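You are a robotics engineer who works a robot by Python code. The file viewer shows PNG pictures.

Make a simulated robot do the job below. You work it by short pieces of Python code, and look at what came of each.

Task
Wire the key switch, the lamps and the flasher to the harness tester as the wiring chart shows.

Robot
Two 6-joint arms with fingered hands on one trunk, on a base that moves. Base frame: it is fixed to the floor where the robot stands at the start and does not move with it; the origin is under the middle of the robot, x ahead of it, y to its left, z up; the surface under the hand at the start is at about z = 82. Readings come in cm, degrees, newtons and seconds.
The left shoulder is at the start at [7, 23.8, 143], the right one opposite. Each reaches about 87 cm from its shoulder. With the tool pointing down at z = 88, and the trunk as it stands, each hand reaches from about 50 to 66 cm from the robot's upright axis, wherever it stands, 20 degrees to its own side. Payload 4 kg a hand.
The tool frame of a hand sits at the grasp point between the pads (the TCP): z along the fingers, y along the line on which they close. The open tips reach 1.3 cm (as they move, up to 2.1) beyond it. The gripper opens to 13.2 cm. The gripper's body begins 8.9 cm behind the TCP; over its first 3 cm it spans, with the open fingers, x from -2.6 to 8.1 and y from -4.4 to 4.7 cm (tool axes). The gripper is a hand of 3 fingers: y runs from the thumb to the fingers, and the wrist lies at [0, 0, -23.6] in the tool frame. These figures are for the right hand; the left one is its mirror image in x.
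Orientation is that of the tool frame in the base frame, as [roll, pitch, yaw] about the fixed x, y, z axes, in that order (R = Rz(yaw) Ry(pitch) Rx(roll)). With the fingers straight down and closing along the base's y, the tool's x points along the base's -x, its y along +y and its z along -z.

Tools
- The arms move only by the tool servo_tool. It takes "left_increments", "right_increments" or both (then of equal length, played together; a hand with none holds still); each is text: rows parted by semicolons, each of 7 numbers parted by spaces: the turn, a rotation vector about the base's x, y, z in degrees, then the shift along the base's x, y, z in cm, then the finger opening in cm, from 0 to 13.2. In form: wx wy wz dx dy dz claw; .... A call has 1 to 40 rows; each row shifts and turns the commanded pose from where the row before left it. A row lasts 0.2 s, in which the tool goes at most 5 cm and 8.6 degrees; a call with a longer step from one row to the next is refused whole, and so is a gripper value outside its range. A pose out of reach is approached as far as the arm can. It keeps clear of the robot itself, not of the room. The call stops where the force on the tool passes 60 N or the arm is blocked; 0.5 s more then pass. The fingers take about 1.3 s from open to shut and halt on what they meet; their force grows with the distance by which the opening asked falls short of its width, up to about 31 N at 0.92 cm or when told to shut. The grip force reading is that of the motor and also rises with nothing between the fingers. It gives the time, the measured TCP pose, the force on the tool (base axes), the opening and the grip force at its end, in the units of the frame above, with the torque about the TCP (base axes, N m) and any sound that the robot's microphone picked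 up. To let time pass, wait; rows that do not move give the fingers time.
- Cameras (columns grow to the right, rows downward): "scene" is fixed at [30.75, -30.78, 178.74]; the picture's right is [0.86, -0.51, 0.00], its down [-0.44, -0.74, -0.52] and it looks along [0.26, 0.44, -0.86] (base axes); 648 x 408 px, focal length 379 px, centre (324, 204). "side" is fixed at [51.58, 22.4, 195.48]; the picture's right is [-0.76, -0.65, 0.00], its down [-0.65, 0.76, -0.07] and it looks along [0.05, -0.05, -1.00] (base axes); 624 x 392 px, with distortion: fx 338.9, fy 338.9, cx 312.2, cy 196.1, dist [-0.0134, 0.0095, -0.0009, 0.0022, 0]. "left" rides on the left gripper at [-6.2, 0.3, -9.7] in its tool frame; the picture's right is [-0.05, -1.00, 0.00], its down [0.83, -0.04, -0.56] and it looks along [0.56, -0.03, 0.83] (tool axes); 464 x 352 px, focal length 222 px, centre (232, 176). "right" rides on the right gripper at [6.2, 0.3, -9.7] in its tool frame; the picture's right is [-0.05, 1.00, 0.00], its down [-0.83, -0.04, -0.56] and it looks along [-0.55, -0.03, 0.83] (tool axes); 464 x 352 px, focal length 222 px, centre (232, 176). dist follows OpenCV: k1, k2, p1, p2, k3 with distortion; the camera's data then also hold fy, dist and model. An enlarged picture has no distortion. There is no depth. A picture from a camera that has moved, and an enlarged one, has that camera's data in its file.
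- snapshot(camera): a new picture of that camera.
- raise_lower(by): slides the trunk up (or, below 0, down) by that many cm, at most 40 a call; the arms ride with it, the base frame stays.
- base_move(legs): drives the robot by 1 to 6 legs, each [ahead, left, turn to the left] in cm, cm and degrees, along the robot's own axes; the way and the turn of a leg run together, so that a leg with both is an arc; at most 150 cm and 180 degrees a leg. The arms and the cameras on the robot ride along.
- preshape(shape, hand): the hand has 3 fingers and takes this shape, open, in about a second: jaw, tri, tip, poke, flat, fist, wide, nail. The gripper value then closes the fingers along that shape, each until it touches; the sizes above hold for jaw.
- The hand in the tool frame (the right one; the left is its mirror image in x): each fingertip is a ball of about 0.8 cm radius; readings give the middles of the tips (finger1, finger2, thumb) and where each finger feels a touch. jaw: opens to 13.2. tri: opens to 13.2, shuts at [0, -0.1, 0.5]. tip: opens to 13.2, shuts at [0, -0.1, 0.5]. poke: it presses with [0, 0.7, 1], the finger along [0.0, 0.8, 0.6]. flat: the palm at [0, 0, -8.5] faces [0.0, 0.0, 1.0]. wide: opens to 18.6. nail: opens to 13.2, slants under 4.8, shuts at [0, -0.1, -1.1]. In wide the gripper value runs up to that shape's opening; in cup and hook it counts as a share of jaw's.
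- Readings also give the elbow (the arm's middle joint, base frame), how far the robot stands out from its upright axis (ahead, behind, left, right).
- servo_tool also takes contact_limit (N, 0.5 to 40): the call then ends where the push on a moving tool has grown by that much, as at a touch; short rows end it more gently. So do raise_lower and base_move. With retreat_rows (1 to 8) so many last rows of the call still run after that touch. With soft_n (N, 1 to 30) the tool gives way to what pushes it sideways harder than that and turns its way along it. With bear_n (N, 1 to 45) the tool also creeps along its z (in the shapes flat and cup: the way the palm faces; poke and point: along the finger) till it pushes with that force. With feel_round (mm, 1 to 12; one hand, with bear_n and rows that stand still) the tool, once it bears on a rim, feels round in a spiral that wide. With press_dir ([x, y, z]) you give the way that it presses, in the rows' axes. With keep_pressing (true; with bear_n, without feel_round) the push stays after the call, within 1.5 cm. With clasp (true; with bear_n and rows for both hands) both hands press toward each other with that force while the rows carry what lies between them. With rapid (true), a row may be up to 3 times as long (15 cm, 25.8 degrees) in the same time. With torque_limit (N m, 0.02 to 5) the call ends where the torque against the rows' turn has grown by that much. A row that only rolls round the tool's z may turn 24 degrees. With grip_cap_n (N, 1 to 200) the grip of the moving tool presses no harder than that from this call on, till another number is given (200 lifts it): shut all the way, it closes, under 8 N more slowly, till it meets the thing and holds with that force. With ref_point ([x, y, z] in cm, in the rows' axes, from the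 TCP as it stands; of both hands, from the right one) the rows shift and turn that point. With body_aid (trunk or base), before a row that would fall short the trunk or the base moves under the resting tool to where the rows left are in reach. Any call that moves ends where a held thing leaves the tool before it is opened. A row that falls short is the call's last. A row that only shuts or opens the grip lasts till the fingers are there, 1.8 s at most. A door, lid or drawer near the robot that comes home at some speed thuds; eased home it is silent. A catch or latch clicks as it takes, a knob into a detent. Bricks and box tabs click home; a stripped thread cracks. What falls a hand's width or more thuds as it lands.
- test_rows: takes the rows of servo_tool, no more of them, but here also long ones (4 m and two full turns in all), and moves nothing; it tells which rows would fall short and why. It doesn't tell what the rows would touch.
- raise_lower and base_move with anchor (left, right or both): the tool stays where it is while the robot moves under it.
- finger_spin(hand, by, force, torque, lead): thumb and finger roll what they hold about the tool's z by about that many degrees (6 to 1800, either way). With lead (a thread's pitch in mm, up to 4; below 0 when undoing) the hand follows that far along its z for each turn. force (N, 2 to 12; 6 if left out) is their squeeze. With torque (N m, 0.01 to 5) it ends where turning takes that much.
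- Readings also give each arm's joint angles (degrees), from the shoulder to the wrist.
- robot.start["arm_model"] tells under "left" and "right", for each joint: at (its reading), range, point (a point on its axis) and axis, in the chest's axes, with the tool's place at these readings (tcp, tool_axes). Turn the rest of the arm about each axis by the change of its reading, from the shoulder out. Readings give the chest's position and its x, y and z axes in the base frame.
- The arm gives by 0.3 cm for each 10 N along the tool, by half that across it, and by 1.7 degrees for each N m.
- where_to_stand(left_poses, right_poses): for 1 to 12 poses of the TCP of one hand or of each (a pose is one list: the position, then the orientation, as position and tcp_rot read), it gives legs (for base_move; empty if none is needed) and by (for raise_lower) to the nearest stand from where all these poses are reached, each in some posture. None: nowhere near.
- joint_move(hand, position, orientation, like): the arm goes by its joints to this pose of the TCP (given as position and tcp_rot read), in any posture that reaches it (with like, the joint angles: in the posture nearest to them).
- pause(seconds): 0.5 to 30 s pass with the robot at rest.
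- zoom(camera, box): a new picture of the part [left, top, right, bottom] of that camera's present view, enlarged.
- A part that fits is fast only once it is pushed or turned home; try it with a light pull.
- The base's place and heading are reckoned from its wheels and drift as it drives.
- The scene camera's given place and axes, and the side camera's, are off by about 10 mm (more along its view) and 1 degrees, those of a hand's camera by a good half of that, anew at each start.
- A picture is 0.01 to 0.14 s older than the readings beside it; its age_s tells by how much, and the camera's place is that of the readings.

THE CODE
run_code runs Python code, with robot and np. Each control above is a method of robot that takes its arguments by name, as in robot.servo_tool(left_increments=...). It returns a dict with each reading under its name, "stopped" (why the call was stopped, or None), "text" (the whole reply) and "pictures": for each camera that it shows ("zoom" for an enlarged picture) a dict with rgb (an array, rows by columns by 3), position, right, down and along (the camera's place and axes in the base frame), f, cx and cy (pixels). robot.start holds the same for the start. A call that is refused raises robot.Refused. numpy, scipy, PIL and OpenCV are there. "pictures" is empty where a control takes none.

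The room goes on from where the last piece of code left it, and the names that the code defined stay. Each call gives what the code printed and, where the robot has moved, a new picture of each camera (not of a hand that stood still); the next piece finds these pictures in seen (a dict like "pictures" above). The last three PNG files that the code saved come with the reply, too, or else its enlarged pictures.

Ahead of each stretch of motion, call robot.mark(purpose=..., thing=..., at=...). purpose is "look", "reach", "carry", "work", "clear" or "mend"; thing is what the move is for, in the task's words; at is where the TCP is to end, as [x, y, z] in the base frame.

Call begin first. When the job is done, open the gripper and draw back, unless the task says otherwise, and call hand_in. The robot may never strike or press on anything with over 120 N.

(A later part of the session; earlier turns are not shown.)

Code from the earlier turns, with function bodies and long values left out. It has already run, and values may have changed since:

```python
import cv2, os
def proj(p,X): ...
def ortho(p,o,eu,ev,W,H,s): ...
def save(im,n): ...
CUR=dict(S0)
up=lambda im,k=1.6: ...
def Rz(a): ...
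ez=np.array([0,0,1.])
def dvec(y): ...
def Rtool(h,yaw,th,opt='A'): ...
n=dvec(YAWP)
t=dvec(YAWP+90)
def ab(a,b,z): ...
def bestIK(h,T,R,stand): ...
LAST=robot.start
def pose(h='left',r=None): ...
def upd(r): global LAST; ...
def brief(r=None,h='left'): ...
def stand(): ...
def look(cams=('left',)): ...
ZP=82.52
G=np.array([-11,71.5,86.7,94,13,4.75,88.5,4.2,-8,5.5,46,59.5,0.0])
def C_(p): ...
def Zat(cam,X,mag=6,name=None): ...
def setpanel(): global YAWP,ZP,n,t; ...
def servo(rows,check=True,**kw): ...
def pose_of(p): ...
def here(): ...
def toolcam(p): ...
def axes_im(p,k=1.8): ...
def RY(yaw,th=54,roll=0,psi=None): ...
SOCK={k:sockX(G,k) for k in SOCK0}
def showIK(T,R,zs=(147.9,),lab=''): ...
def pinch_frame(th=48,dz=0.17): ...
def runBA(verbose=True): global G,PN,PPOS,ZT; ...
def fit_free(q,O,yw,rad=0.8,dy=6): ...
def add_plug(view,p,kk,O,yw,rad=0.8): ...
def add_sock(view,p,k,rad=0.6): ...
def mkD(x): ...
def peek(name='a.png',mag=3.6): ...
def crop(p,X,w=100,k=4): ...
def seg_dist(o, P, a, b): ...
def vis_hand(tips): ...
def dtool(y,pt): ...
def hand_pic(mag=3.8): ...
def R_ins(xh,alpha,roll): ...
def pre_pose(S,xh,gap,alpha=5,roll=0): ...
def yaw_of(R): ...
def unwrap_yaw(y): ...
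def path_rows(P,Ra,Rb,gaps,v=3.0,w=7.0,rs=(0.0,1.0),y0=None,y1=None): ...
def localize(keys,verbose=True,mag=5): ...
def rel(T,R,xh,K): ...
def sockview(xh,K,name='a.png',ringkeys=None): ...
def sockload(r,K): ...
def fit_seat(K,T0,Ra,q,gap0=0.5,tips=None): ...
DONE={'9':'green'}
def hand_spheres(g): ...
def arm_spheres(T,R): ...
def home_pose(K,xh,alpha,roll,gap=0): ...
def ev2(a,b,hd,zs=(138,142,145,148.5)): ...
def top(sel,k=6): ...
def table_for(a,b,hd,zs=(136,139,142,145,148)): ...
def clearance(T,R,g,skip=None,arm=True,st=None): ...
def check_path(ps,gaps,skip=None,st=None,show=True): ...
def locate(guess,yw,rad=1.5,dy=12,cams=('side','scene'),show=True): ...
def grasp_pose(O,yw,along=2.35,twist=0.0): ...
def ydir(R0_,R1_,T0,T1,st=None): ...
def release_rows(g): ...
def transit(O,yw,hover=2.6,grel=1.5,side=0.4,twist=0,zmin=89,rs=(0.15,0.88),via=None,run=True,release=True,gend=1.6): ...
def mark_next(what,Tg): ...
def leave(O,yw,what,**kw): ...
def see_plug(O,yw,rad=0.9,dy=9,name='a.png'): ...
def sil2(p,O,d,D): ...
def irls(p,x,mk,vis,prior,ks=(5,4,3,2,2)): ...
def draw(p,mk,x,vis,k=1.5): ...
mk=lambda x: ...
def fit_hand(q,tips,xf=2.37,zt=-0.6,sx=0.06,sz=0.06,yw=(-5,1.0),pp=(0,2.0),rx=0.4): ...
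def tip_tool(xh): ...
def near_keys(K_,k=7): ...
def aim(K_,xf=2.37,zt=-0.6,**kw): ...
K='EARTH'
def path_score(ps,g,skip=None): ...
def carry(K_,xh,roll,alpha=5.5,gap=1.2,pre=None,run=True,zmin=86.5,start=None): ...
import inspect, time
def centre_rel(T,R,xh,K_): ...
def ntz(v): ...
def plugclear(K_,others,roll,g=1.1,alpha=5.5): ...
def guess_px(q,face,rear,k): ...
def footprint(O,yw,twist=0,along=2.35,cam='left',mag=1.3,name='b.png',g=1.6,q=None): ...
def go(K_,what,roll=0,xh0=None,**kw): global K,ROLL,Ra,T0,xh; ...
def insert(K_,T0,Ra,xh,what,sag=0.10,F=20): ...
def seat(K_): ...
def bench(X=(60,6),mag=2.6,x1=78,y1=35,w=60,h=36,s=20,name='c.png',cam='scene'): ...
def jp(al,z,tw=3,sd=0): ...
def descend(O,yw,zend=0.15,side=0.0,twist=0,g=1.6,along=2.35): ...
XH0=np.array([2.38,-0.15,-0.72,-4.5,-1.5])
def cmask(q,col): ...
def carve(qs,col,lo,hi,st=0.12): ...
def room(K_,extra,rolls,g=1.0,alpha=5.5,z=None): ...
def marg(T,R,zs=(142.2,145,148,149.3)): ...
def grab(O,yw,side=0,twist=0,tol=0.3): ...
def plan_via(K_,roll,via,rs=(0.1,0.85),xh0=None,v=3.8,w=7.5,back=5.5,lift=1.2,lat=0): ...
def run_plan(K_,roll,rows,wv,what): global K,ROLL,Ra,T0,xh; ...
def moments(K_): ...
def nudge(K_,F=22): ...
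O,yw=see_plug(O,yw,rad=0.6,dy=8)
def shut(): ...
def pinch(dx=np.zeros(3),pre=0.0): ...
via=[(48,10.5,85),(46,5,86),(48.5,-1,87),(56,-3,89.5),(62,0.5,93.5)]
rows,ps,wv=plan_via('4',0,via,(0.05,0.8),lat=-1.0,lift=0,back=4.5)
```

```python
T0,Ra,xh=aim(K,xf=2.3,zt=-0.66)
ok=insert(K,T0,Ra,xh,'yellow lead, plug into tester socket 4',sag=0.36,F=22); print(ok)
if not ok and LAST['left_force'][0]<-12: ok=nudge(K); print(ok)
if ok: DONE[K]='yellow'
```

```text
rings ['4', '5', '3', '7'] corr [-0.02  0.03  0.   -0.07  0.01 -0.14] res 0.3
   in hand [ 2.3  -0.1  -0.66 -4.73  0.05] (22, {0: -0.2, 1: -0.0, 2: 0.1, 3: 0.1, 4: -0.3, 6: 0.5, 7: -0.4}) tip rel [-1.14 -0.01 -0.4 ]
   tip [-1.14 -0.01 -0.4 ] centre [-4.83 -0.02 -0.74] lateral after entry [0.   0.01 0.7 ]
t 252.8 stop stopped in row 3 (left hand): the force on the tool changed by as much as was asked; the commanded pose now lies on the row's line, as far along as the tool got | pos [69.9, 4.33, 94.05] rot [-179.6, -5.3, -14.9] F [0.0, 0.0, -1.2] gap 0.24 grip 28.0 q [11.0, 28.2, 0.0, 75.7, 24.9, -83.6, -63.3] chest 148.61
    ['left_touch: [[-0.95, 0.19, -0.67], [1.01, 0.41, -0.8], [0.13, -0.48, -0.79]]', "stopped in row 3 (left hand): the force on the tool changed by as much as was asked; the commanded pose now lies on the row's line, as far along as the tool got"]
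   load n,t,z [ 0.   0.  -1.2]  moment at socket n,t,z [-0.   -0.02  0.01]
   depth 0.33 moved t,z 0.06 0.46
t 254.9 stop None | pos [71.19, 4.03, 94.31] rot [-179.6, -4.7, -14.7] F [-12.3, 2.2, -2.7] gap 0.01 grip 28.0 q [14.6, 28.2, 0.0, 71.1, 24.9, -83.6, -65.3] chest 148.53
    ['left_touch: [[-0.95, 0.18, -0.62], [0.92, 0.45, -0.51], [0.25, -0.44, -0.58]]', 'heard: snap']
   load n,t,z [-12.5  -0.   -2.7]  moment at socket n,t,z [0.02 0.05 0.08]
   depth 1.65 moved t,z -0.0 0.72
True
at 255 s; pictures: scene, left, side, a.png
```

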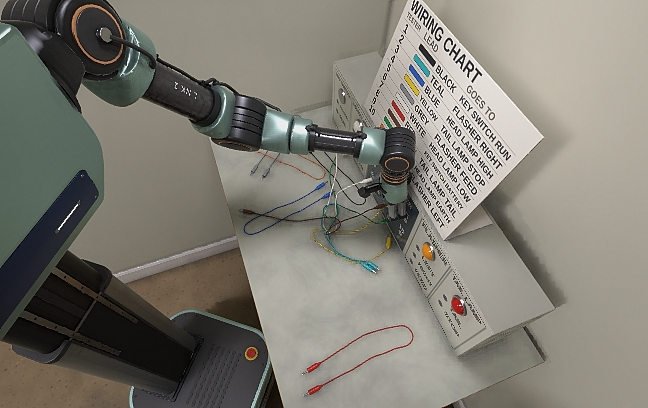

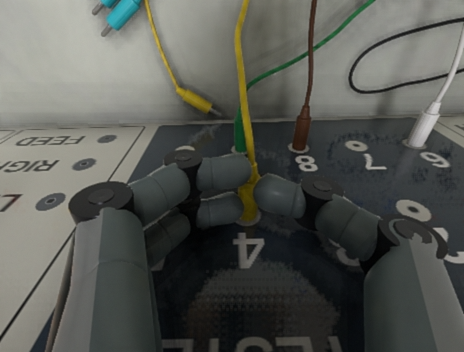

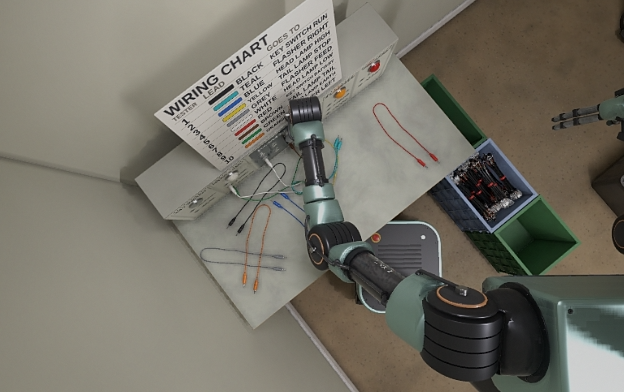

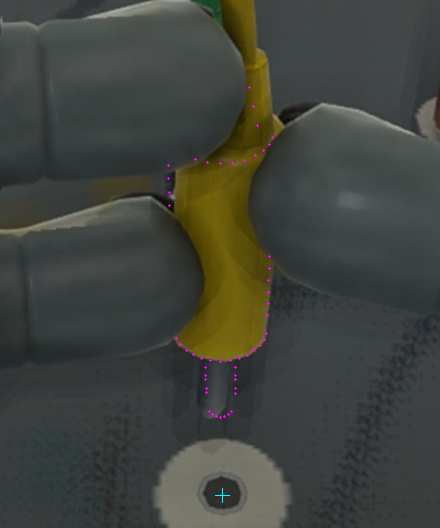

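```python
R0_=locate(np.array([35,-17,ZP]),180,rad=1.0,dy=8,show=False); R1_=locate(np.array([33,-21,ZP]),176,rad=1.0,dy=8,show=False)
print([j['range'] for j in robot.start['arm_model']['left']['joints']] if 'joints' in robot.start['arm_model']['left'] else robot.start['arm_model']['left'].keys())
for nm,B in (('r0',R0_),('r1',R1_)):
    for tw in (-20,-10,0):
        T,R=grasp_pose(*B,twist=tw); print(nm,tw,marg(T,R),marg(T+2.6*ez,R))
    showIK(*grasp_pose(*B),(142,145,148.5))
```

```text
locate side [ 35.31 -17.02  82.49] 179.9 6.4 0.13
   locate scene [ 35.31 -17.03  82.49] 180.3 6.5 0.18
   locate side [ 33.28 -21.11  82.49] 175.8 6.1 0.13
   locate scene [ 33.29 -21.12  82.49] 176.1 6.4 0.13
dict_keys(['at', 'range', 'point', 'axis', 'slides', 'tcp', 'tool_axes'])
r0 -20 [0, 2, 4, 5] [-1, 1, 2, 3]
r0 -10 [0, 2, 4, 5] [-1, 1, 2, 3]
r0 0 [0, 2, 4, 5] [-1, 1, 2, 3]
 142 [5, -23, 75, -23, -81, 144] m0 | [5, -23, 75, 157, 81, -36] m0
 145 [7, -21, 68, -21, -76, 146] m2 | [7, -21, 68, 159, 76, -34] m2
 148.5 [10, -19, 57, -20, -69, 149] m4 | [10, -19, 57, 160, 69, -31] m4
r1 -20 [-3, -1, 1, 2] [-5, -3, -1, 0]
r1 -10 [-3, -1, 1, 2] [-5, -3, -1, 0]
r1 0 [-3, -1, 1, 2] [-5, -3, -1, 0]
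 142 [10, -26, 66, -26, -78, 145] m-3 | [10, -26, 66, 154, 78, -35] m-3
 145 [13, -24, 57, -24, -73, 147] m-1 | [13, -24, 57, 156, 73, -33] m-1
 148.5 [17, -22, 44, -23, -65, 151] m1 | [17, -22, 44, 157, 65, -29] m1
at 258 s; pictures: 828_zoom.png, 831_zoom.png, 832_zoom.png
```

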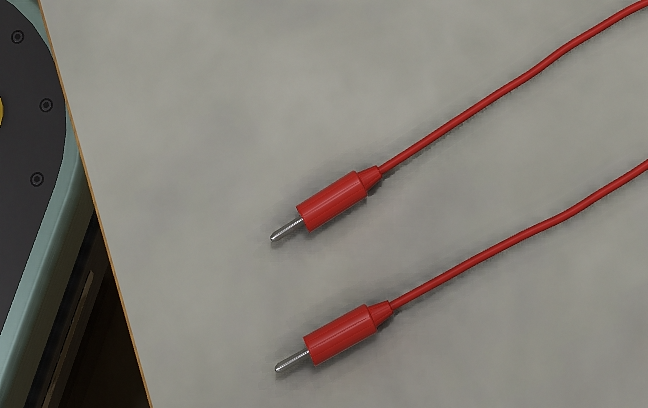

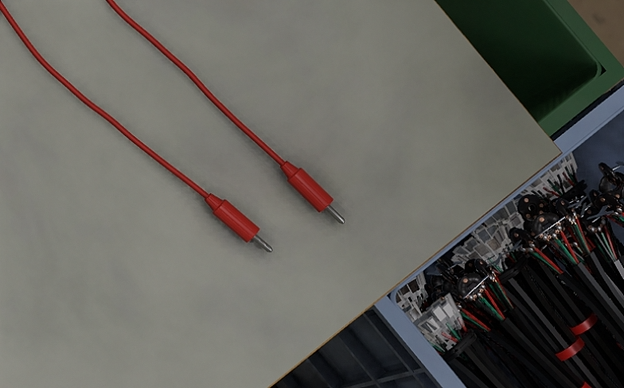

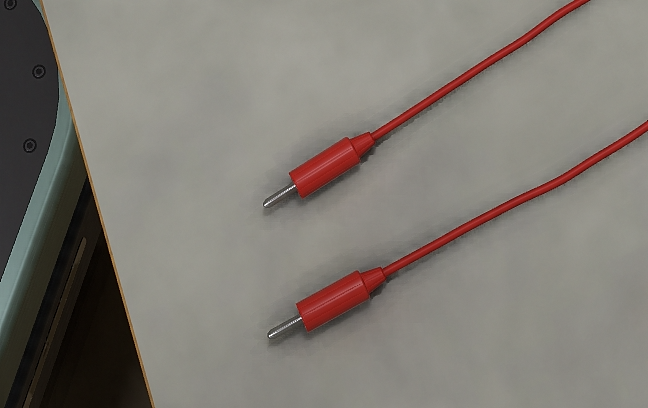

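```python
O,yw=R0_
kw=dict(hover=2.3,side=0,grel=1.4,via=[(57,0,94),(46,-8,88.5),(39.5,-14.5,85.2)],rs=(0.12,0.9))
rows,Tg=transit(O,yw,run=False,**kw)
leave(O,yw,'red lead, first plug',**kw); time.sleep(0.6)
O,yw=see_plug(O,yw,rad=0.8,dy=8); footprint(O,yw,q=CUR['left']);
```

```text
path 31 rows {'panel': 0.8, 'chart': 1.7, 'wall': 27.9, 'table': 2.3, 'lamp': 6.6, 'plugs': 6.4, 'ik': 3.0, 'jump': 9}
   path 31 rows {'panel': 0.8, 'chart': 1.7, 'wall': 27.9, 'table': 2.3, 'lamp': 6.6, 'plugs': 6.4, 'ik': 3.0, 'jump': 9}
   path 31 rows {'panel': 0.8, 'chart': 1.7, 'wall': 27.9, 'table': 2.3, 'lamp': 6.6, 'plugs': 6.4, 'ik': 3.0, 'jump': 9}
NOT RUN: left hand would fall short: row 29, 30, 31, 32, 33, 34 (row 29: the arm would meet the robot's body; short by 1.4 cm and 8.0 degrees; no clear posture reaches the last pose from here; it does with the base 0.0 cm ahead and -10.0 to the left; it does with the tool turned by [-21.0, 21.0, 0.0] degrees about the base axes; with body_aid the robot looks for a place from which the rows are in reach)
left fingertips at the last pose, as now bent (base frame): [[38.7, -16.2, 85.2], [36.3, -16.1, 85.2], [37.5, -18.1, 85.2]]
Traceback (most recent call last):
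  File "code149", line 4, in <module>
    leave(O,yw,'red lead, first plug',**kw); time.sleep(0.6)
    ~~~~~^^^^^^^^^^^^^^^^^^^^^^^^^^^^^^^^^^
  File "code70", line 35, in leave
    transit(O,yw,**kw)
    ~~~~~~~^^^^^^^^^^^
  File "code70", line 29, in transit
    for i in range(0,len(rows),40): r=servo(rows[i:i+40])
                                      ~~~~~^^^^^^^^^^^^^^
  File "code29", line 22, in servo
    if not ok: print('NOT RUN:',tx); raise RuntimeError('rows fall short')
                                     ^^^^^^^^^^^^^^^^^^^^^^^^^^^^^^^^^^^^^
RuntimeError: rows fall short
at 258 s; pictures: scene, side
```

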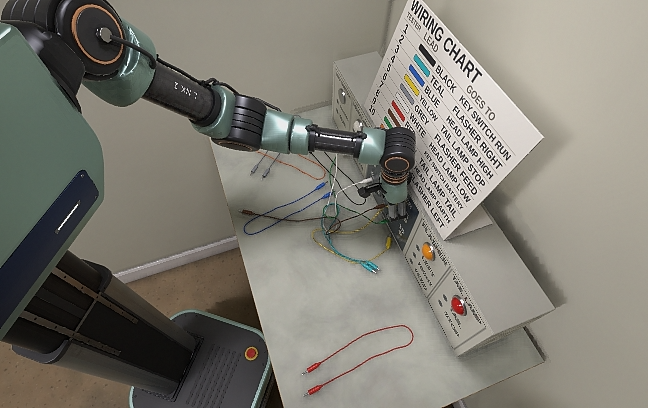

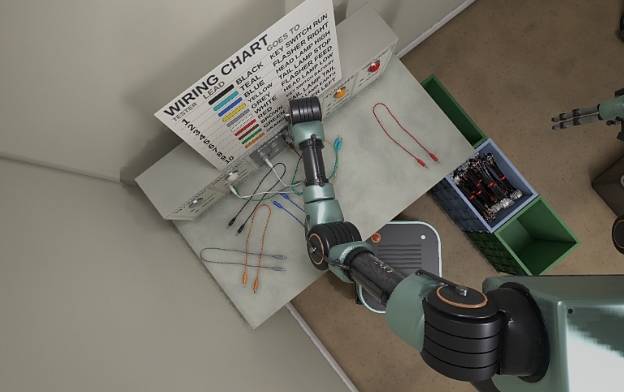

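```python
look(('side','scene'))
im=ortho(C_(CUR['side']),[90,70,15],[0,-1,0],[-1,0,0],1050,840,7).copy()
for y in range(-80,71,10):
    u=int((70-y)*7); cv2.line(im,(u,0),(u,8),(255,255,0),1); cv2.putText(im,str(y),(u+2,18),0,0.4,(255,255,0),1)
for x in range(-30,90,10):
    v=int((90-x)*7); cv2.line(im,(0,v),(8,v),(255,255,0),1); cv2.putText(im,str(x),(10,v+4),0,0.4,(255,255,0),1)
save(im,'a.png')
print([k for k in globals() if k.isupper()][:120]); print(LAST['stands out'],robot.start['stands out'],stand())
print([l for l in robot.start['text'].split('\n') if 'stand' in l])
```

```text
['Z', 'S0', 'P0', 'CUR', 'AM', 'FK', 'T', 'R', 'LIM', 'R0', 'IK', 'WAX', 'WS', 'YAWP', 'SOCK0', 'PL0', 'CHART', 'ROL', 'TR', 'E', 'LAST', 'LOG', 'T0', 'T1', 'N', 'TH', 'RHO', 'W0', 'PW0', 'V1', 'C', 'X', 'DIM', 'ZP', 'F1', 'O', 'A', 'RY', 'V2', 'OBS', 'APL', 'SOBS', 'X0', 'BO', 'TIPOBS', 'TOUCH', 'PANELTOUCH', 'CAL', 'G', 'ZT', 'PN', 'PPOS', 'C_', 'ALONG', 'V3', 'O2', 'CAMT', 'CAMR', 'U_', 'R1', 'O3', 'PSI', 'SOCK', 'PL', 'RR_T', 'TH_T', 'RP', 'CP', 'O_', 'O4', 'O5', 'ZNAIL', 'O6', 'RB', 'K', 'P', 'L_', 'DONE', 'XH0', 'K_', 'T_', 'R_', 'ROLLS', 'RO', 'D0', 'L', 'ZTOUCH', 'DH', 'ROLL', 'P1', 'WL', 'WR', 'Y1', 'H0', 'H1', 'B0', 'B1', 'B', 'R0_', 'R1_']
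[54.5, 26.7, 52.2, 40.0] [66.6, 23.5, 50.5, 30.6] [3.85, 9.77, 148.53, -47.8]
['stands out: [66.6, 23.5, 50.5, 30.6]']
at 258 s; pictures: a.png
```

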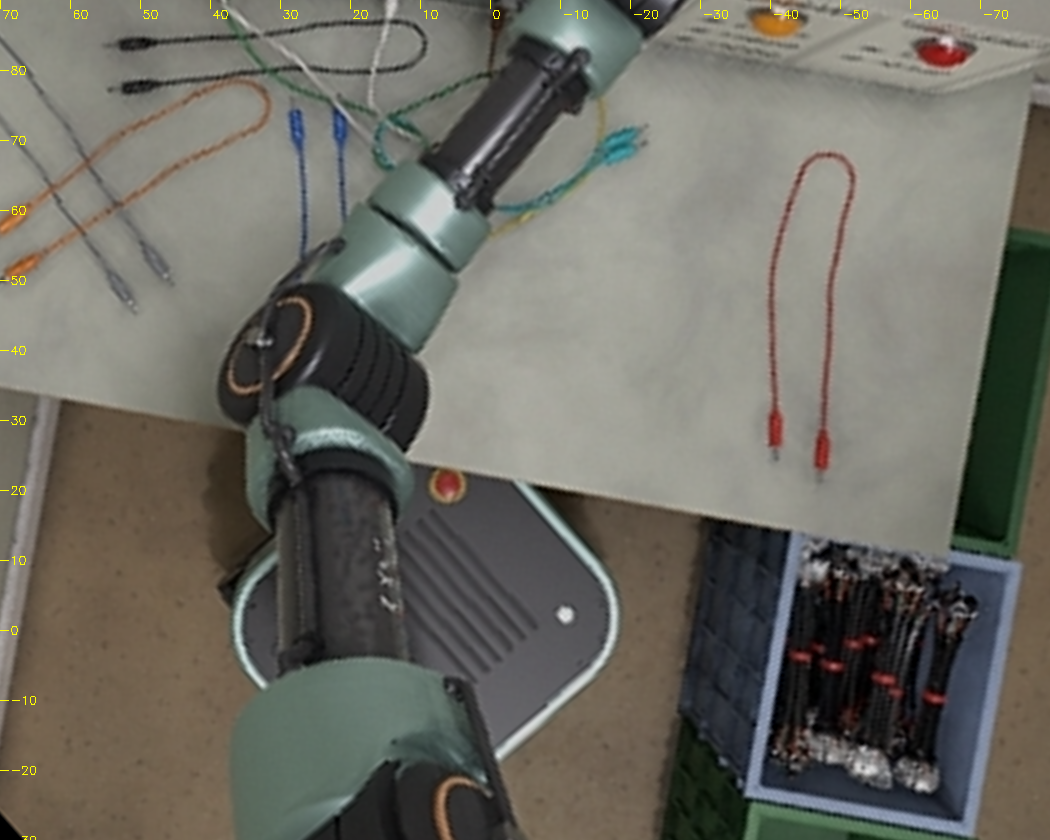

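```python
def mg2(T,R,st):
    s=bestIK('left',T,R,st)
    if s is None: return -99
    q=s[0]; return min(s[2],q[3]-20,84-q[1],q[1]+14)
def stand_table(a,b,hd,items,zs=(139,142,145,148.5)):
    out=[]
    for nm,poses in items:
        m=[min(mg2(T,R,[*ab(a,b,0)[:2],z,hd]) for T,R in poses) for z in zs]
        out.append(nm+':'+','.join(f"{v:.0f}" if v>-50 else 'x' for v in m))
    print((a,b,hd),'; '.join(out))
def pk(O,yw):
    T,R=grasp_pose(np.array([O[0],O[1],ZP]),yw); return [(T,R),(T+2.5*ez,R)]
def sk(K_,roll):
    T,R=home_pose(K_,XH0,5.5,roll); return [(T,R),(T-6*n,R)]
items=[('red0',pk(*R0_)),('red1',pk(*R1_)),('7',sk('7',0)),('2',sk('2',0)),('teal',pk((63,-4.5),-70)),('RIGHT',sk('RIGHT',-27)),('STOP',sk('STOP',-21)),('TAIL15',sk('TAIL',15)),('TAIL22',sk('TAIL',22)),('br1',pk((40,30),135)),('yel',pk((48,3),170)),('3',sk('3',0)),('blue',pk((65.4,26),0)),('10',sk('10',18)),('LEFT',sk('LEFT',20)),('FEED',sk('FEED',-8))]
for s in [(2.1,10.3,-47.8),(2.1,10.3,-58),(2.1,10.3,-62),(2.1,4,-47.8),(2.1,0,-47.8),(2.1,5,-55),(3,2,-52)]: stand_table(*s,items)
save(look(('right',)) ['rgb'] if False else robot.snapshot(camera='right')['pictures']['right']['rgb'],'b.png')
```

```text
(2.1, 10.3, -47.8) red0:-13,-10,-8,-6; red1:-16,-14,-12,-9; 7:35,39,42,36; 2:23,30,34,38; teal:24,28,27,25; RIGHT:40,38,36,29; STOP:19,19,18,x; TAIL15:x,x,x,x; TAIL22:x,x,x,x; br1:-6,4,10,16; yel:20,24,23,22; 3:23,26,30,33; blue:20,28,35,41; 10:14,20,24,11; LEFT:7,12,16,10; FEED:29,28,26,9
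(2.1, 10.3, -58) red0:-3,-1,0,2; red1:-7,-6,-4,-2; 7:7,20,29,36; 2:x,x,x,19; teal:28,32,36,36; RIGHT:38,43,47,39; STOP:34,32,31,25; TAIL15:10,15,9,x; TAIL22:9,0,x,x; br1:x,-10,-2,5; yel:24,27,31,32; 3:x,2,18,28; blue:x,11,22,31; 10:13,18,24,30; LEFT:2,7,12,19; FEED:36,40,39,28
(2.1, 10.3, -62) red0:2,3,4,5; red1:-3,-2,-1,1; 7:x,9,22,31; 2:x,x,x,6; teal:32,35,39,40; RIGHT:29,36,41,42; STOP:40,38,36,31; TAIL15:7,13,18,4; TAIL22:6,11,1,x; br1:-33,-14,-6,1; yel:17,21,25,29; 3:x,x,x,19; blue:x,-3,14,24; 10:15,19,24,30; LEFT:2,7,12,18; FEED:40,43,43,32
(2.1, 4, -47.8) red0:-8,-6,-4,-2; red1:-14,-11,-9,-7; 7:25,31,37,34; 2:x,12,22,30; teal:25,30,34,32; RIGHT:45,47,42,32; STOP:27,26,25,19; TAIL15:11,11,7,x; TAIL22:9,-2,x,x; br1:x,-9,1,9; yel:25,29,33,30; 3:17,25,32,38; blue:10,21,29,36; 10:15,20,25,24; LEFT:5,10,15,21; FEED:33,36,34,21
(2.1, 0, -47.8) red0:-4,-2,-0,1; red1:-11,-8,-6,-4; 7:17,25,32,31; 2:x,x,13,24; teal:28,32,37,35; RIGHT:40,44,43,33; STOP:33,32,30,27; TAIL15:9,14,15,9; TAIL22:8,13,10,x; br1:x,-19,-4,6; yel:32,34,38,36; 3:x,14,23,31; blue:5,19,27,29; 10:16,21,26,29; LEFT:4,9,15,21; FEED:36,40,37,25
(2.1, 5, -55) red0:-1,0,1,3; red1:-7,-5,-4,-2; 7:-1,17,26,34; 2:x,x,x,15; teal:30,34,38,38; RIGHT:34,39,44,39; STOP:37,35,34,30; TAIL15:8,13,18,10; TAIL22:7,12,9,x; br1:x,-17,-6,3; yel:24,29,32,36; 3:x,x,12,25; blue:x,11,22,31; 10:15,20,25,31; LEFT:3,8,13,19; FEED:38,42,41,30
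(3, 2, -52) red0:-3,-1,0,2; red1:-10,-8,-5,-3; 7:1,18,27,34; 2:x,x,x,16; teal:30,33,37,38; RIGHT:34,39,44,40; STOP:36,35,33,31; TAIL15:7,12,17,17; TAIL22:6,11,15,-1; br1:x,-19,-7,2; yel:26,31,35,37; 3:x,x,13,25; blue:x,12,23,31; 10:16,20,25,32; LEFT:3,8,13,19; FEED:38,41,42,32
at 258 s; pictures: b.png
```

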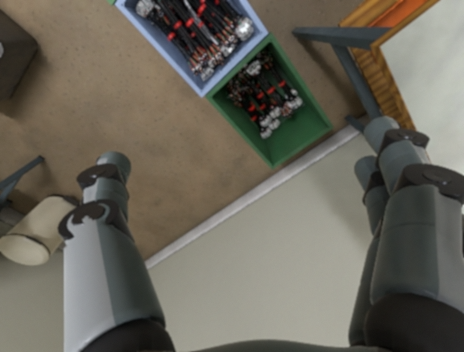

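```python
def fmt(rows): return '; '.join(' '.join(f'{v:.3f}' for v in r_) for r_ in rows)
def test_at(T1,R1,dh):
    st=stand(); c=np.array([st[0],st[1],0]); Q=Rz(-dh); T2=c+Q@(T1-c); R2=Q@R1; T,R=pose()
    y0=yaw_of(R); y1=yaw_of(R2)%360
    rows,ps=path_rows([T,T-6*n+ez,0.5*(T+T2)+2*ez,T2+2.5*ez,T2],R,R2,1.6,v=4.5,w=8.4,rs=(0.1,0.85),y0=y0,y1=y1)
    tx=robot.test_rows(left_increments=fmt(rows))['text'].split('\n')[0]
    print(dh,np.round(bestIK('left',T2,R2,st)[0]).astype(int),len(rows),tx[:130])
for nm,B in (('r0',R0_),('r1',R1_)):
    for dh in (-7,-10,-13): test_at(*grasp_pose(*B),dh)
```

```text
-7 [  5 -14   0  65 -15 -72 151] 29 left hand would fall short: row 26, 27 (row 26: the arm would meet the robot's body; short by 1.3 cm and 7.0 degrees; no clear pos
-10 [  3 -12   0  69 -12 -73 152] 29 left hand would fall short: row 27 (row 27: the arm would meet the robot's body; short by 1.7 cm and 4.0 degrees; no clear posture
-13 [  2  -9   0  72 -10 -73 154] 30 every row is in reach
-7 [ 12 -17   0  55 -18 -69 151] 29 left hand would fall short: row 24, 25, 26, 27 (row 24: the arm would meet the robot's body; short by 1.0 cm and 5.0 degrees; no c
-10 [ 10 -15   0  59 -16 -70 152] 29 left hand would fall short: row 25, 26, 27 (row 25: the arm would meet the robot's body; short by 0.9 cm and 4.0 degrees; no clear
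-13 [  8 -13   0  63 -14 -71 153] 29 left hand would fall short: row 26, 27 (row 26: the arm would meet the robot's body; short by 0.6 cm and 3.0 degrees; no clear pos
at 258 s; pictures: scene, side
```

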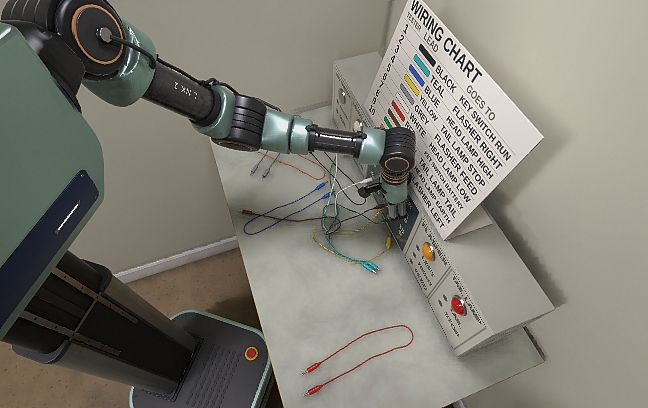

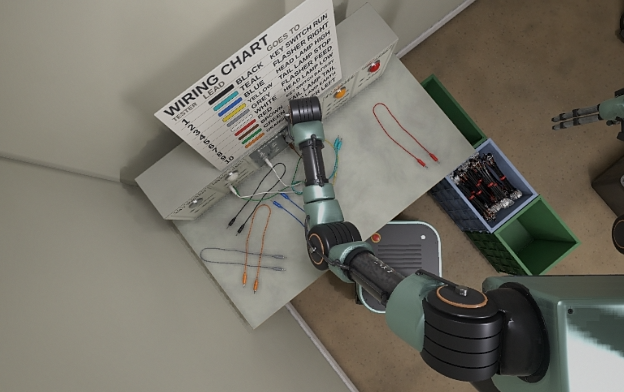

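```python
robot.mark(purpose='clear',thing='yellow lead, plug in tester socket 4',at=[62.5,4.5,97.0])
T,R=here(); rows,ps=path_rows([T,T-1.6*n+0.25*ez,T-4.5*n+1.6*ez,T-8*n+2.0*ez-0.5*t],R,Rtool('left',-10,0),1.4,v=2.6)
r=servo(release_rows(1.4)+rows); time.sleep(0.5)
Tb,Rb,cr,nr=localize(near_keys('5',9)); print(Tb-pose_of(CUR['left'])[0])
robot.mark(purpose='reach',thing='red lead, first plug',at=[37.7,-17.0,81.7])
r=upd(robot.base_move(legs=[[0,0,-13]])); brief(); print(r['robot x, y, heading'],r['stopped']); time.sleep(0.5)
Tb,Rb,cr,nr=localize(near_keys('RIGHT',9)); print(Tb-pose_of(CUR['left'])[0]); print(G)
```

```text
t 260.4 stop None | pos [63.43, 5.04, 96.77] rot [180.0, -1.0, -10.4] F [0.8, -0.6, -0.3] gap 1.4 grip 0.1 q [2.9, 29.7, 0.0, 91.3, 29.0, -93.2, -51.7] chest 148.39
rings ['5', '3', '2'] corr [ 0.02  0.04 -0.03 -0.04 -0.   -0.09] res 0.2
[-0.04 -0.   -0.1 ]
t 261.8 stop None | pos [61.07, -7.87, 96.68] rot [179.9, -0.9, -23.0] F [-0.4, 1.6, 0.8] gap 1.4 grip 0.0 q [3.1, 29.6, 0.0, 91.2, 29.1, -93.2, -51.8] chest 148.44
[3.56, 9.76, -60.5] None
rings ['RIGHT', 'LEFT'] corr [-0.03  0.04 -0.03 -0.05 -0.09 -0.1 ] res 0.2
[-0.06 -0.1  -0.1 ]
[-10.27  71.52  87.93  94.95  12.1    4.62  89.43   4.01  -8.36   4.69  44.8   57.84  -0.  ]
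at 262 s; pictures: scene, right, left, side, 867_zoom.png, 868_zoom.png, 869_zoom.png
```

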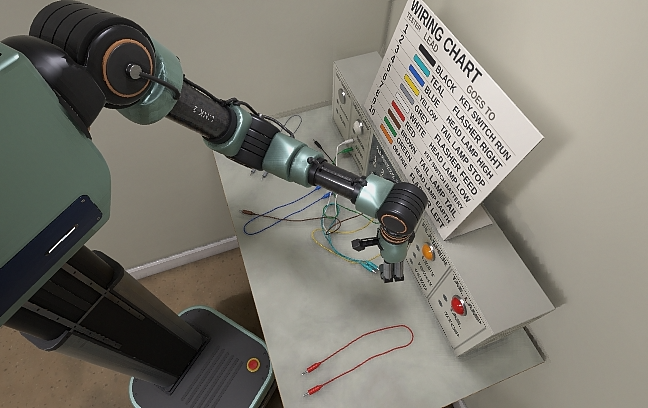

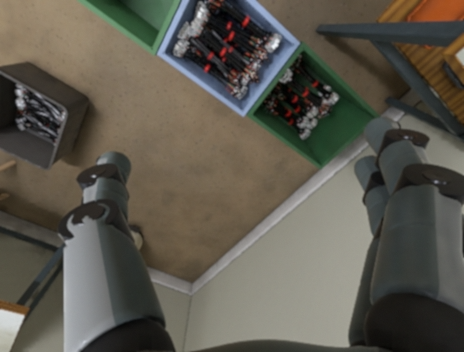

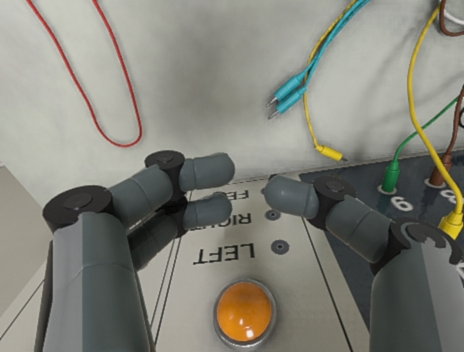

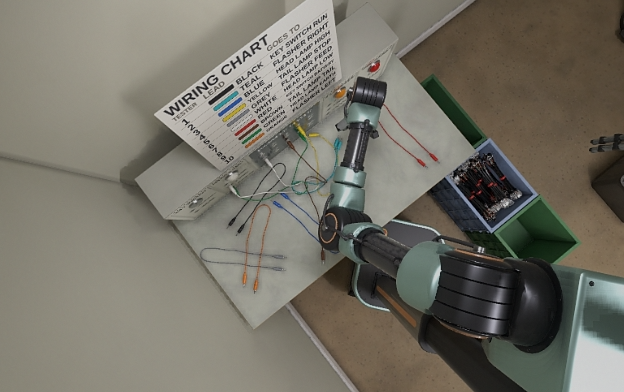

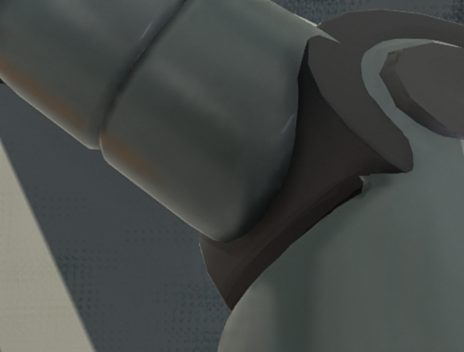

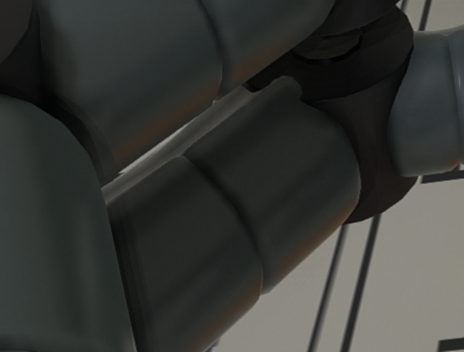

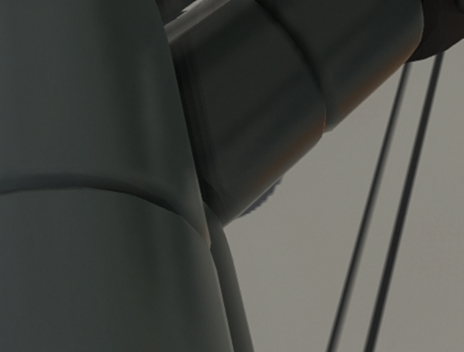

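```python
def seats(keys,cam='side',name='b.png'):
    look((cam,)); ims=[]
    for k in keys:
        q=Zat(cam,SOCK[k],6); c=C_(q); u,v=proj(c,SOCK[k]-1.0*n); im=up(q['rgb'],3).copy()
        for dp in (0,2.6):
            for sg in (-1,1):
                a=proj(c,SOCK[k]-dp*n+sg*0.62*t)*3+1; b_=proj(c,SOCK[k]-dp*n+sg*1.0*t)*3+1; cv2.line(im,tuple(a.astype(int)),tuple(b_.astype(int)),(255,0,255),1)
        pad=np.pad(im,((150,150),(150,150),(0,0))); cr=pad[int(v*3)+25:int(v*3)+275,int(u*3)+25:int(u*3)+275].copy(); cv2.putText(cr,k,(5,20),0,0.6,(255,255,0),2); ims.append(cr)
    while len(ims)%5 and len(ims)>5: ims.append(np.zeros_like(ims[0]))
    save(np.vstack([np.hstack(ims[i:i+5]) for i in range(0,len(ims),5)]),name)
seats(list(DONE))
O,yw=R0_
kw=dict(hover=2.1,side=0,grel=1.6,via=[(52,-10,92),(43,-14,86),(39,-16.3,84.1)],rs=(0.0,0.85),release=False)
leave(O,yw,'red lead, first plug',**kw); time.sleep(0.6)
O,yw=see_plug(O,yw,rad=0.8,dy=8); footprint(O,yw,q=CUR['left'],name='c.png');
```

```text
path 30 rows {'panel': 8.0, 'chart': 8.6, 'wall': 35.1, 'table': 2.1, 'lamp': 6.8, 'plugs': 10.1, 'ik': 12.6, 'jump': 8}
   path 30 rows {'panel': 8.0, 'chart': 8.6, 'wall': 35.1, 'table': 2.1, 'lamp': 6.8, 'plugs': 10.1, 'ik': 12.6, 'jump': 8}
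NOT RUN: left hand would fall short: row 30 (row 30: the arm would meet the robot's body; short by 0.4 cm and 0.0 degrees; no clear posture reaches the last pose from here; it does with the base -7.1 cm ahead and -7.1 to the left; it does with the tool turned by [-15.0, 0.0, 0.0] degrees about the base axes; with body_aid the robot looks for a place from which the rows are in reach)
left fingertips at the last pose, as now bent (base frame): [[38.7, -15.5, 84.9], [36.3, -15.5, 84.9], [37.5, -18.6, 85.0]]
Traceback (most recent call last):
  File "code154", line 14, in <module>
    leave(O,yw,'red lead, first plug',**kw); time.sleep(0.6)
    ~~~~~^^^^^^^^^^^^^^^^^^^^^^^^^^^^^^^^^^
  File "code70", line 35, in leave
    transit(O,yw,**kw)
    ~~~~~~~^^^^^^^^^^^
  File "code70", line 29, in transit
    for i in range(0,len(rows),40): r=servo(rows[i:i+40])
                                      ~~~~~^^^^^^^^^^^^^^
  File "code29", line 22, in servo
    if not ok: print('NOT RUN:',tx); raise RuntimeError('rows fall short')
                                     ^^^^^^^^^^^^^^^^^^^^^^^^^^^^^^^^^^^^^
RuntimeError: rows fall short
at 262 s; pictures: scene, side, b.png
```

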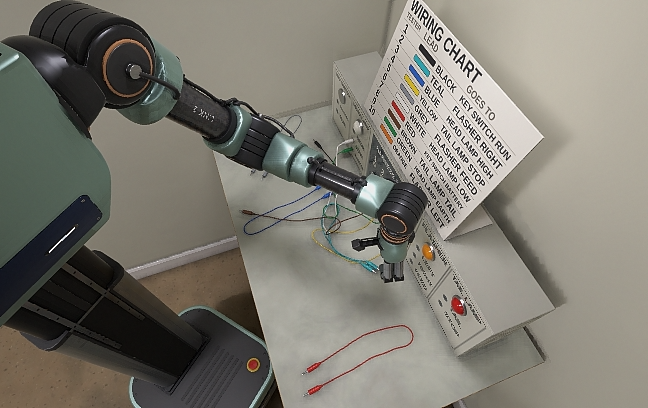

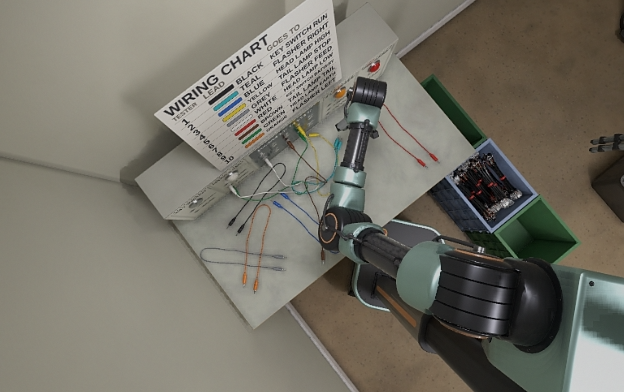

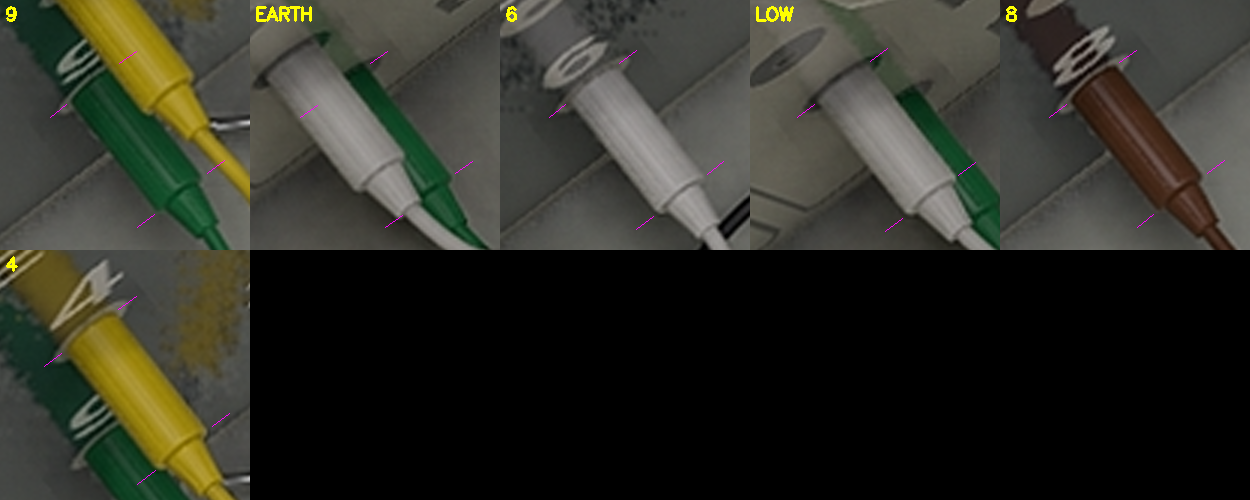

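```python
kw=dict(hover=1.6,side=0,grel=1.6,via=[(52,-10,92),(44,-14,86),(40.2,-16.3,83.9)],rs=(0.0,0.85),release=False)
leave(O-0.9*dvec(yw),yw,'red lead, first plug',**kw); time.sleep(0.6)
O,yw=see_plug(O,yw,rad=0.8,dy=8); footprint(O,yw,q=CUR['left'],name='c.png');
```

```text
path 30 rows {'panel': 8.0, 'chart': 8.6, 'wall': 35.1, 'table': 1.6, 'lamp': 6.8, 'plugs': 10.1, 'ik': 13.9, 'jump': 8}
   path 30 rows {'panel': 8.0, 'chart': 8.6, 'wall': 35.1, 'table': 1.6, 'lamp': 6.8, 'plugs': 10.1, 'ik': 13.9, 'jump': 8}
t 269.0 stop None | pos [38.41, -17.04, 83.26] rot [179.8, 0.0, -179.8] F [-0.4, 0.3, -0.5] gap 1.5 grip 0.0 q [0.6, -9.3, 0.0, 76.5, -9.4, -77.3, 153.0] chest 148.43
   seen [ 35.53 -17.06  82.49] 180.6 6.0 0.36 in tool [2.94 0.18 0.75] TCP z cam/read 83.23 83.26
at 269 s; pictures: scene, left, side, a.png, c.png
```

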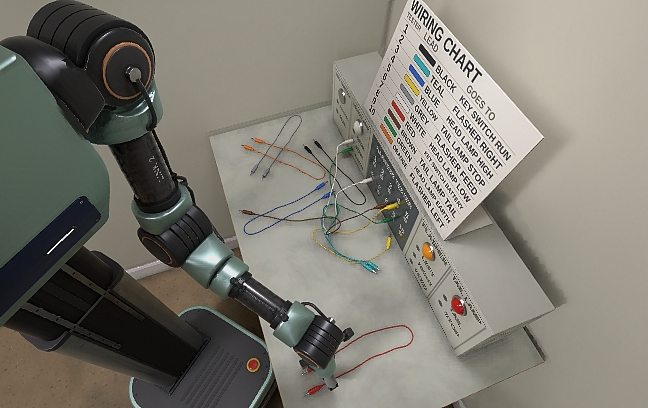

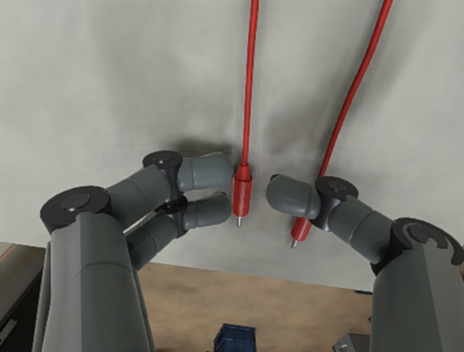

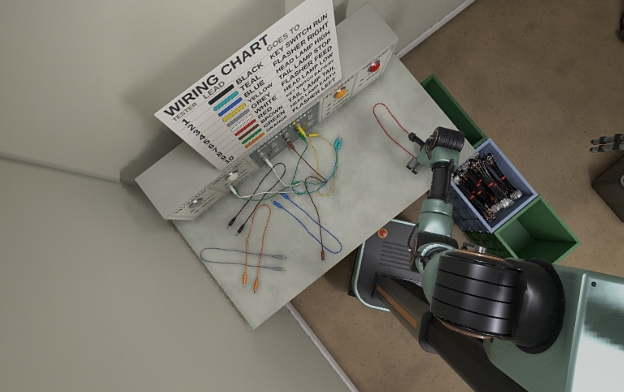

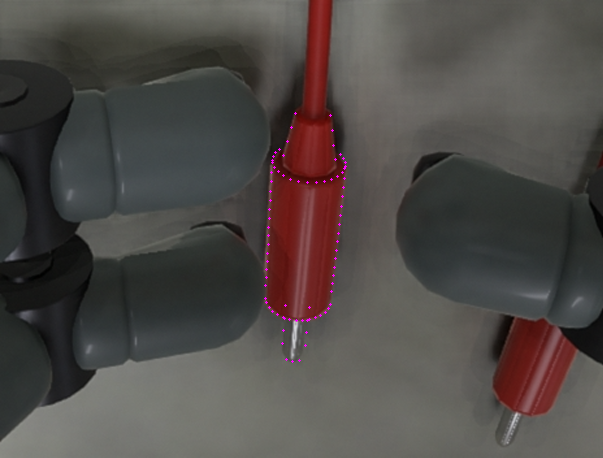

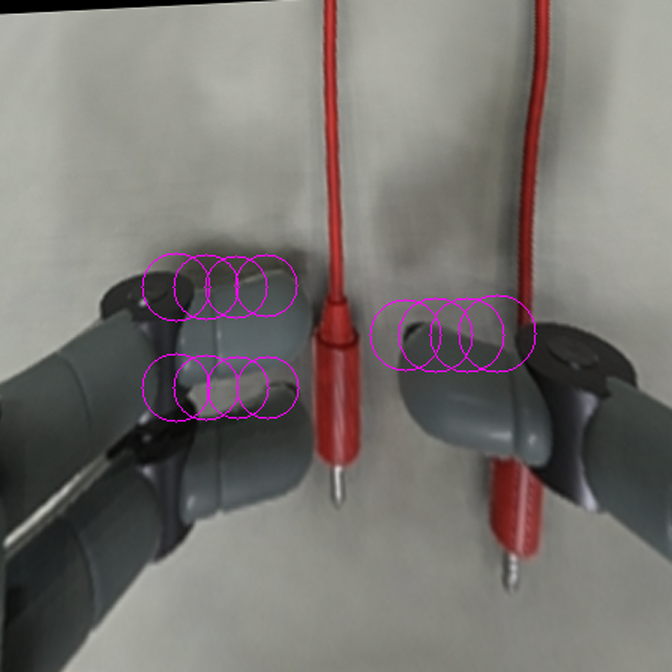

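```python
LIFT=np.zeros(3)
def shut():
    rise=float(np.clip(0.10+0.055*LAST['left_force'][2],0.1,0.3))
    r=servo([[0,0,0,0,0,rise,1.6],[0,0,0,0,0,0,0],[0,0,0,0,0,0,0],[0,0,0,0,0,0.5,0],[0,0,0,*(0.35*LIFT+0.8*ez),0],[0,0,0,*(0.65*LIFT+0.8*ez),0]],grip_cap_n=28); print('   tips',r['left_fingertips'])
    q=hand_pic(); save(up(q['rgb'],1.3),'a.png')
    tc=r.get('left_touch'); return bool(tc) and sum(x is not None for x in tc)==3 and r['left_gripper_force']>3
LIFT=np.array([1.0,1.0,0]); print(grab(O,yw)); LIFT=np.zeros(3)
```

```text
t 270.5 stop None | pos [37.93, -16.71, 81.98] rot [179.9, 0.0, -179.8] F [0.4, -0.5, -0.7] gap 1.5 grip 0.1 q [0.7, -9.4, 0.0, 73.4, -9.6, -74.3, 153.5] chest 148.43
   seen [ 35.27 -16.99  82.49] 180.4 6.3 0.42 in tool [ 2.58 -0.08 -0.65] TCP z cam/read 81.84 81.98
t 271.2 stop None | pos [37.68, -16.76, 81.71] rot [179.9, 0.0, -179.8] F [1.1, 0.9, 4.2] gap 1.56 grip 0.1 q [0.6, -9.6, 0.0, 73.1, -9.8, -73.9, 153.7] chest 148.44
    ['left_touch: [[-1.13, 1.62, -0.29], [1.24, 1.49, -0.3], [0.02, -1.7, -0.25]]']
t 273.5 stop None | pos [38.65, -15.85, 83.95] rot [179.9, 0.0, -179.8] F [-0.3, 1.0, -0.2] gap 0.27 grip 28.0 q [-1.8, -8.6, 0.0, 80.5, -8.6, -78.9, 152.2] chest 148.43
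    ['left_touch: [[-0.99, 0.28, -0.76], [1.07, 0.43, -0.81], [0.19, -0.47, -0.84]]']
   tips [[-1.27, 0.89, -1.13], [1.17, 0.99, -1.13], [0.03, -1.05, -1.18]]
True
at 273 s; pictures: scene, left, side, a.png
```

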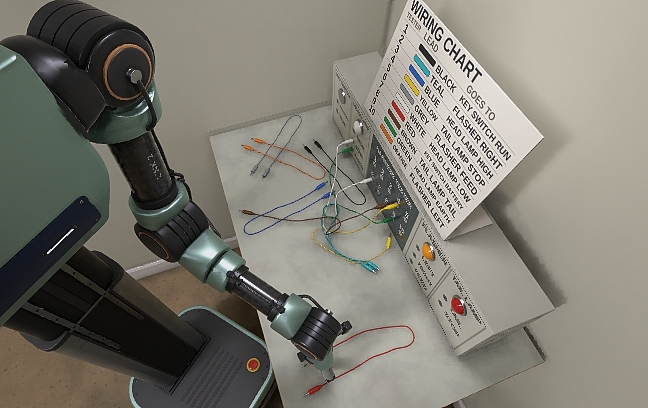

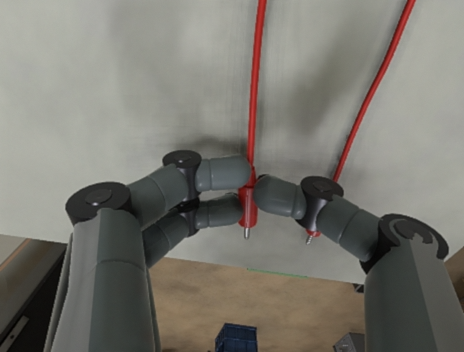

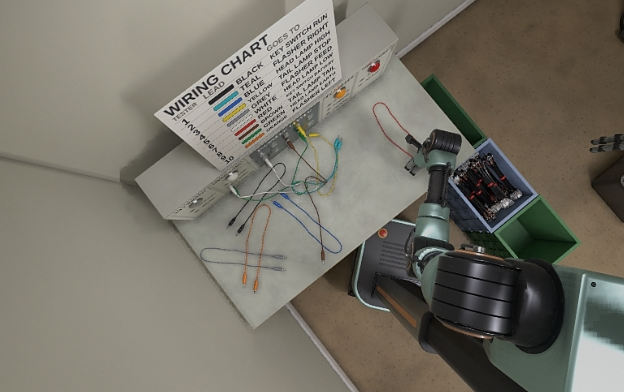

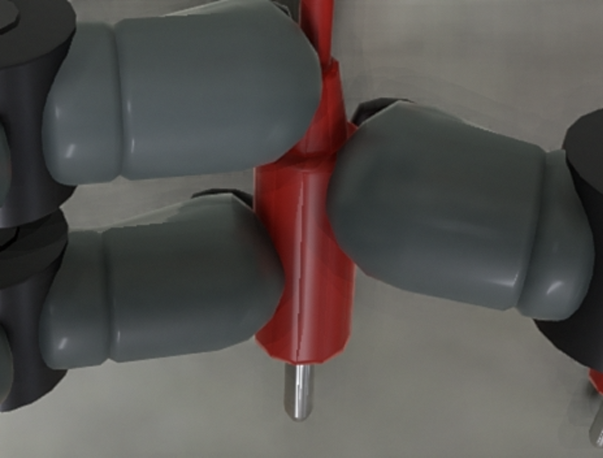

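```python
for via in ([(43,-9,87.5),(49,3,92),(57,13.5,92.5)],[(43,-9,87.5),(50,2,92),(58,12.5,92)]):
    rows,ps,wv=plan_via('7',0,via,(0.05,0.8),lat=0.6,lift=2.0,back=6); print([marg(*p_,(148.4,))[0] for p_ in ps[::2]]); print(robot.test_rows(left_increments=fmt(rows[:40]))['text'][:150])
```

```text
path 32 rows {'panel': 3.1, 'chart': 3.3, 'wall': 16.8, 'table': 2.7, 'lamp': 9.5, 'plugs': 0.2, 'ik': 15.9, 'jump': 15}
[15, 18, 24, 28, 26, 25, 25, 26, 29, 32, 33, 30, 24, 20, 22, 32, 35]
every row is in reach
left fingertips at the last pose, as now bent (base frame): [[68.6, 13.2, 87.7], [70.8, 12.4, 88.0], [70.2, 14.6, 88.0]]
   path 32 rows {'panel': 3.1, 'chart': 3.3, 'wall': 17.2, 'table': 2.7, 'lamp': 9.5, 'plugs': 0.2, 'ik': 15.8, 'jump': 12}
[15, 18, 23, 28, 26, 25, 25, 25, 28, 31, 35, 35, 30, 25, 23, 32, 35]
every row is in reach
left fingertips at the last pose, as now bent (base frame): [[68.6, 13.2, 87.7], [70.8, 12.4, 88.0], [70.2, 14.6, 88.0]]
at 273 s; pictures: scene, side
```

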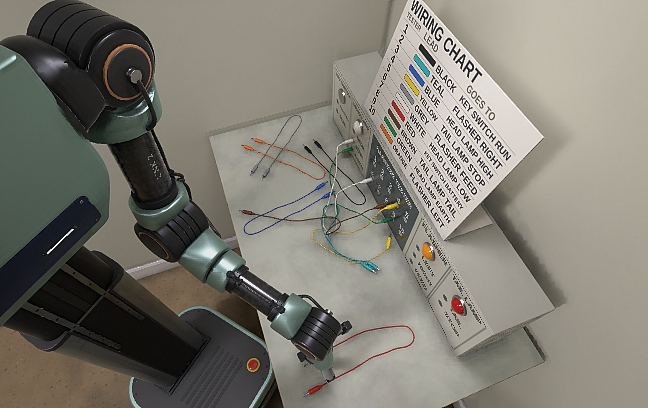

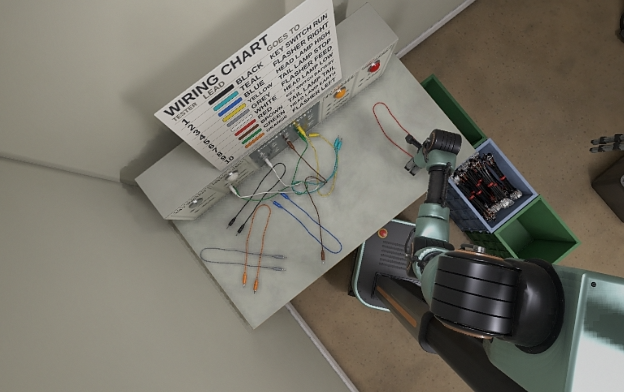

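```python
run_plan('7',0,rows,wv,'red lead, plug to tester socket 7'); bench(X=(54,0),mag=2.1,y1=30,h=46,w=60)
```

```text
t 280.3 stop None | pos [70.02, 13.71, 86.76] rot [-179.5, -5.3, -14.7] F [-0.7, -0.7, -0.2] gap 0.26 grip 28.1 q [-18.6, 49.2, 0.0, 71.4, 52.2, -55.6, -58.3] chest 148.44
    ['left_touch: [[-0.91, 0.32, -0.64], [0.96, 0.39, -0.81], [0.17, -0.5, -0.77]]']
rings ['7', '10'] corr [ 0.01  0.02 -0.04 -0.08 -0.03 -0.02] res 0.1
   in hand [ 2.4  -0.15 -0.73 -5.43 -2.37] (25, {0: -0.2, 1: 0.4, 2: -0.2, 3: -0.1, 4: -0.0, 6: 0.9, 7: 0.1}) tip rel [-1.07 -0.14 -0.13]
at 287 s; pictures: scene, left, side, a.png, c.png
```

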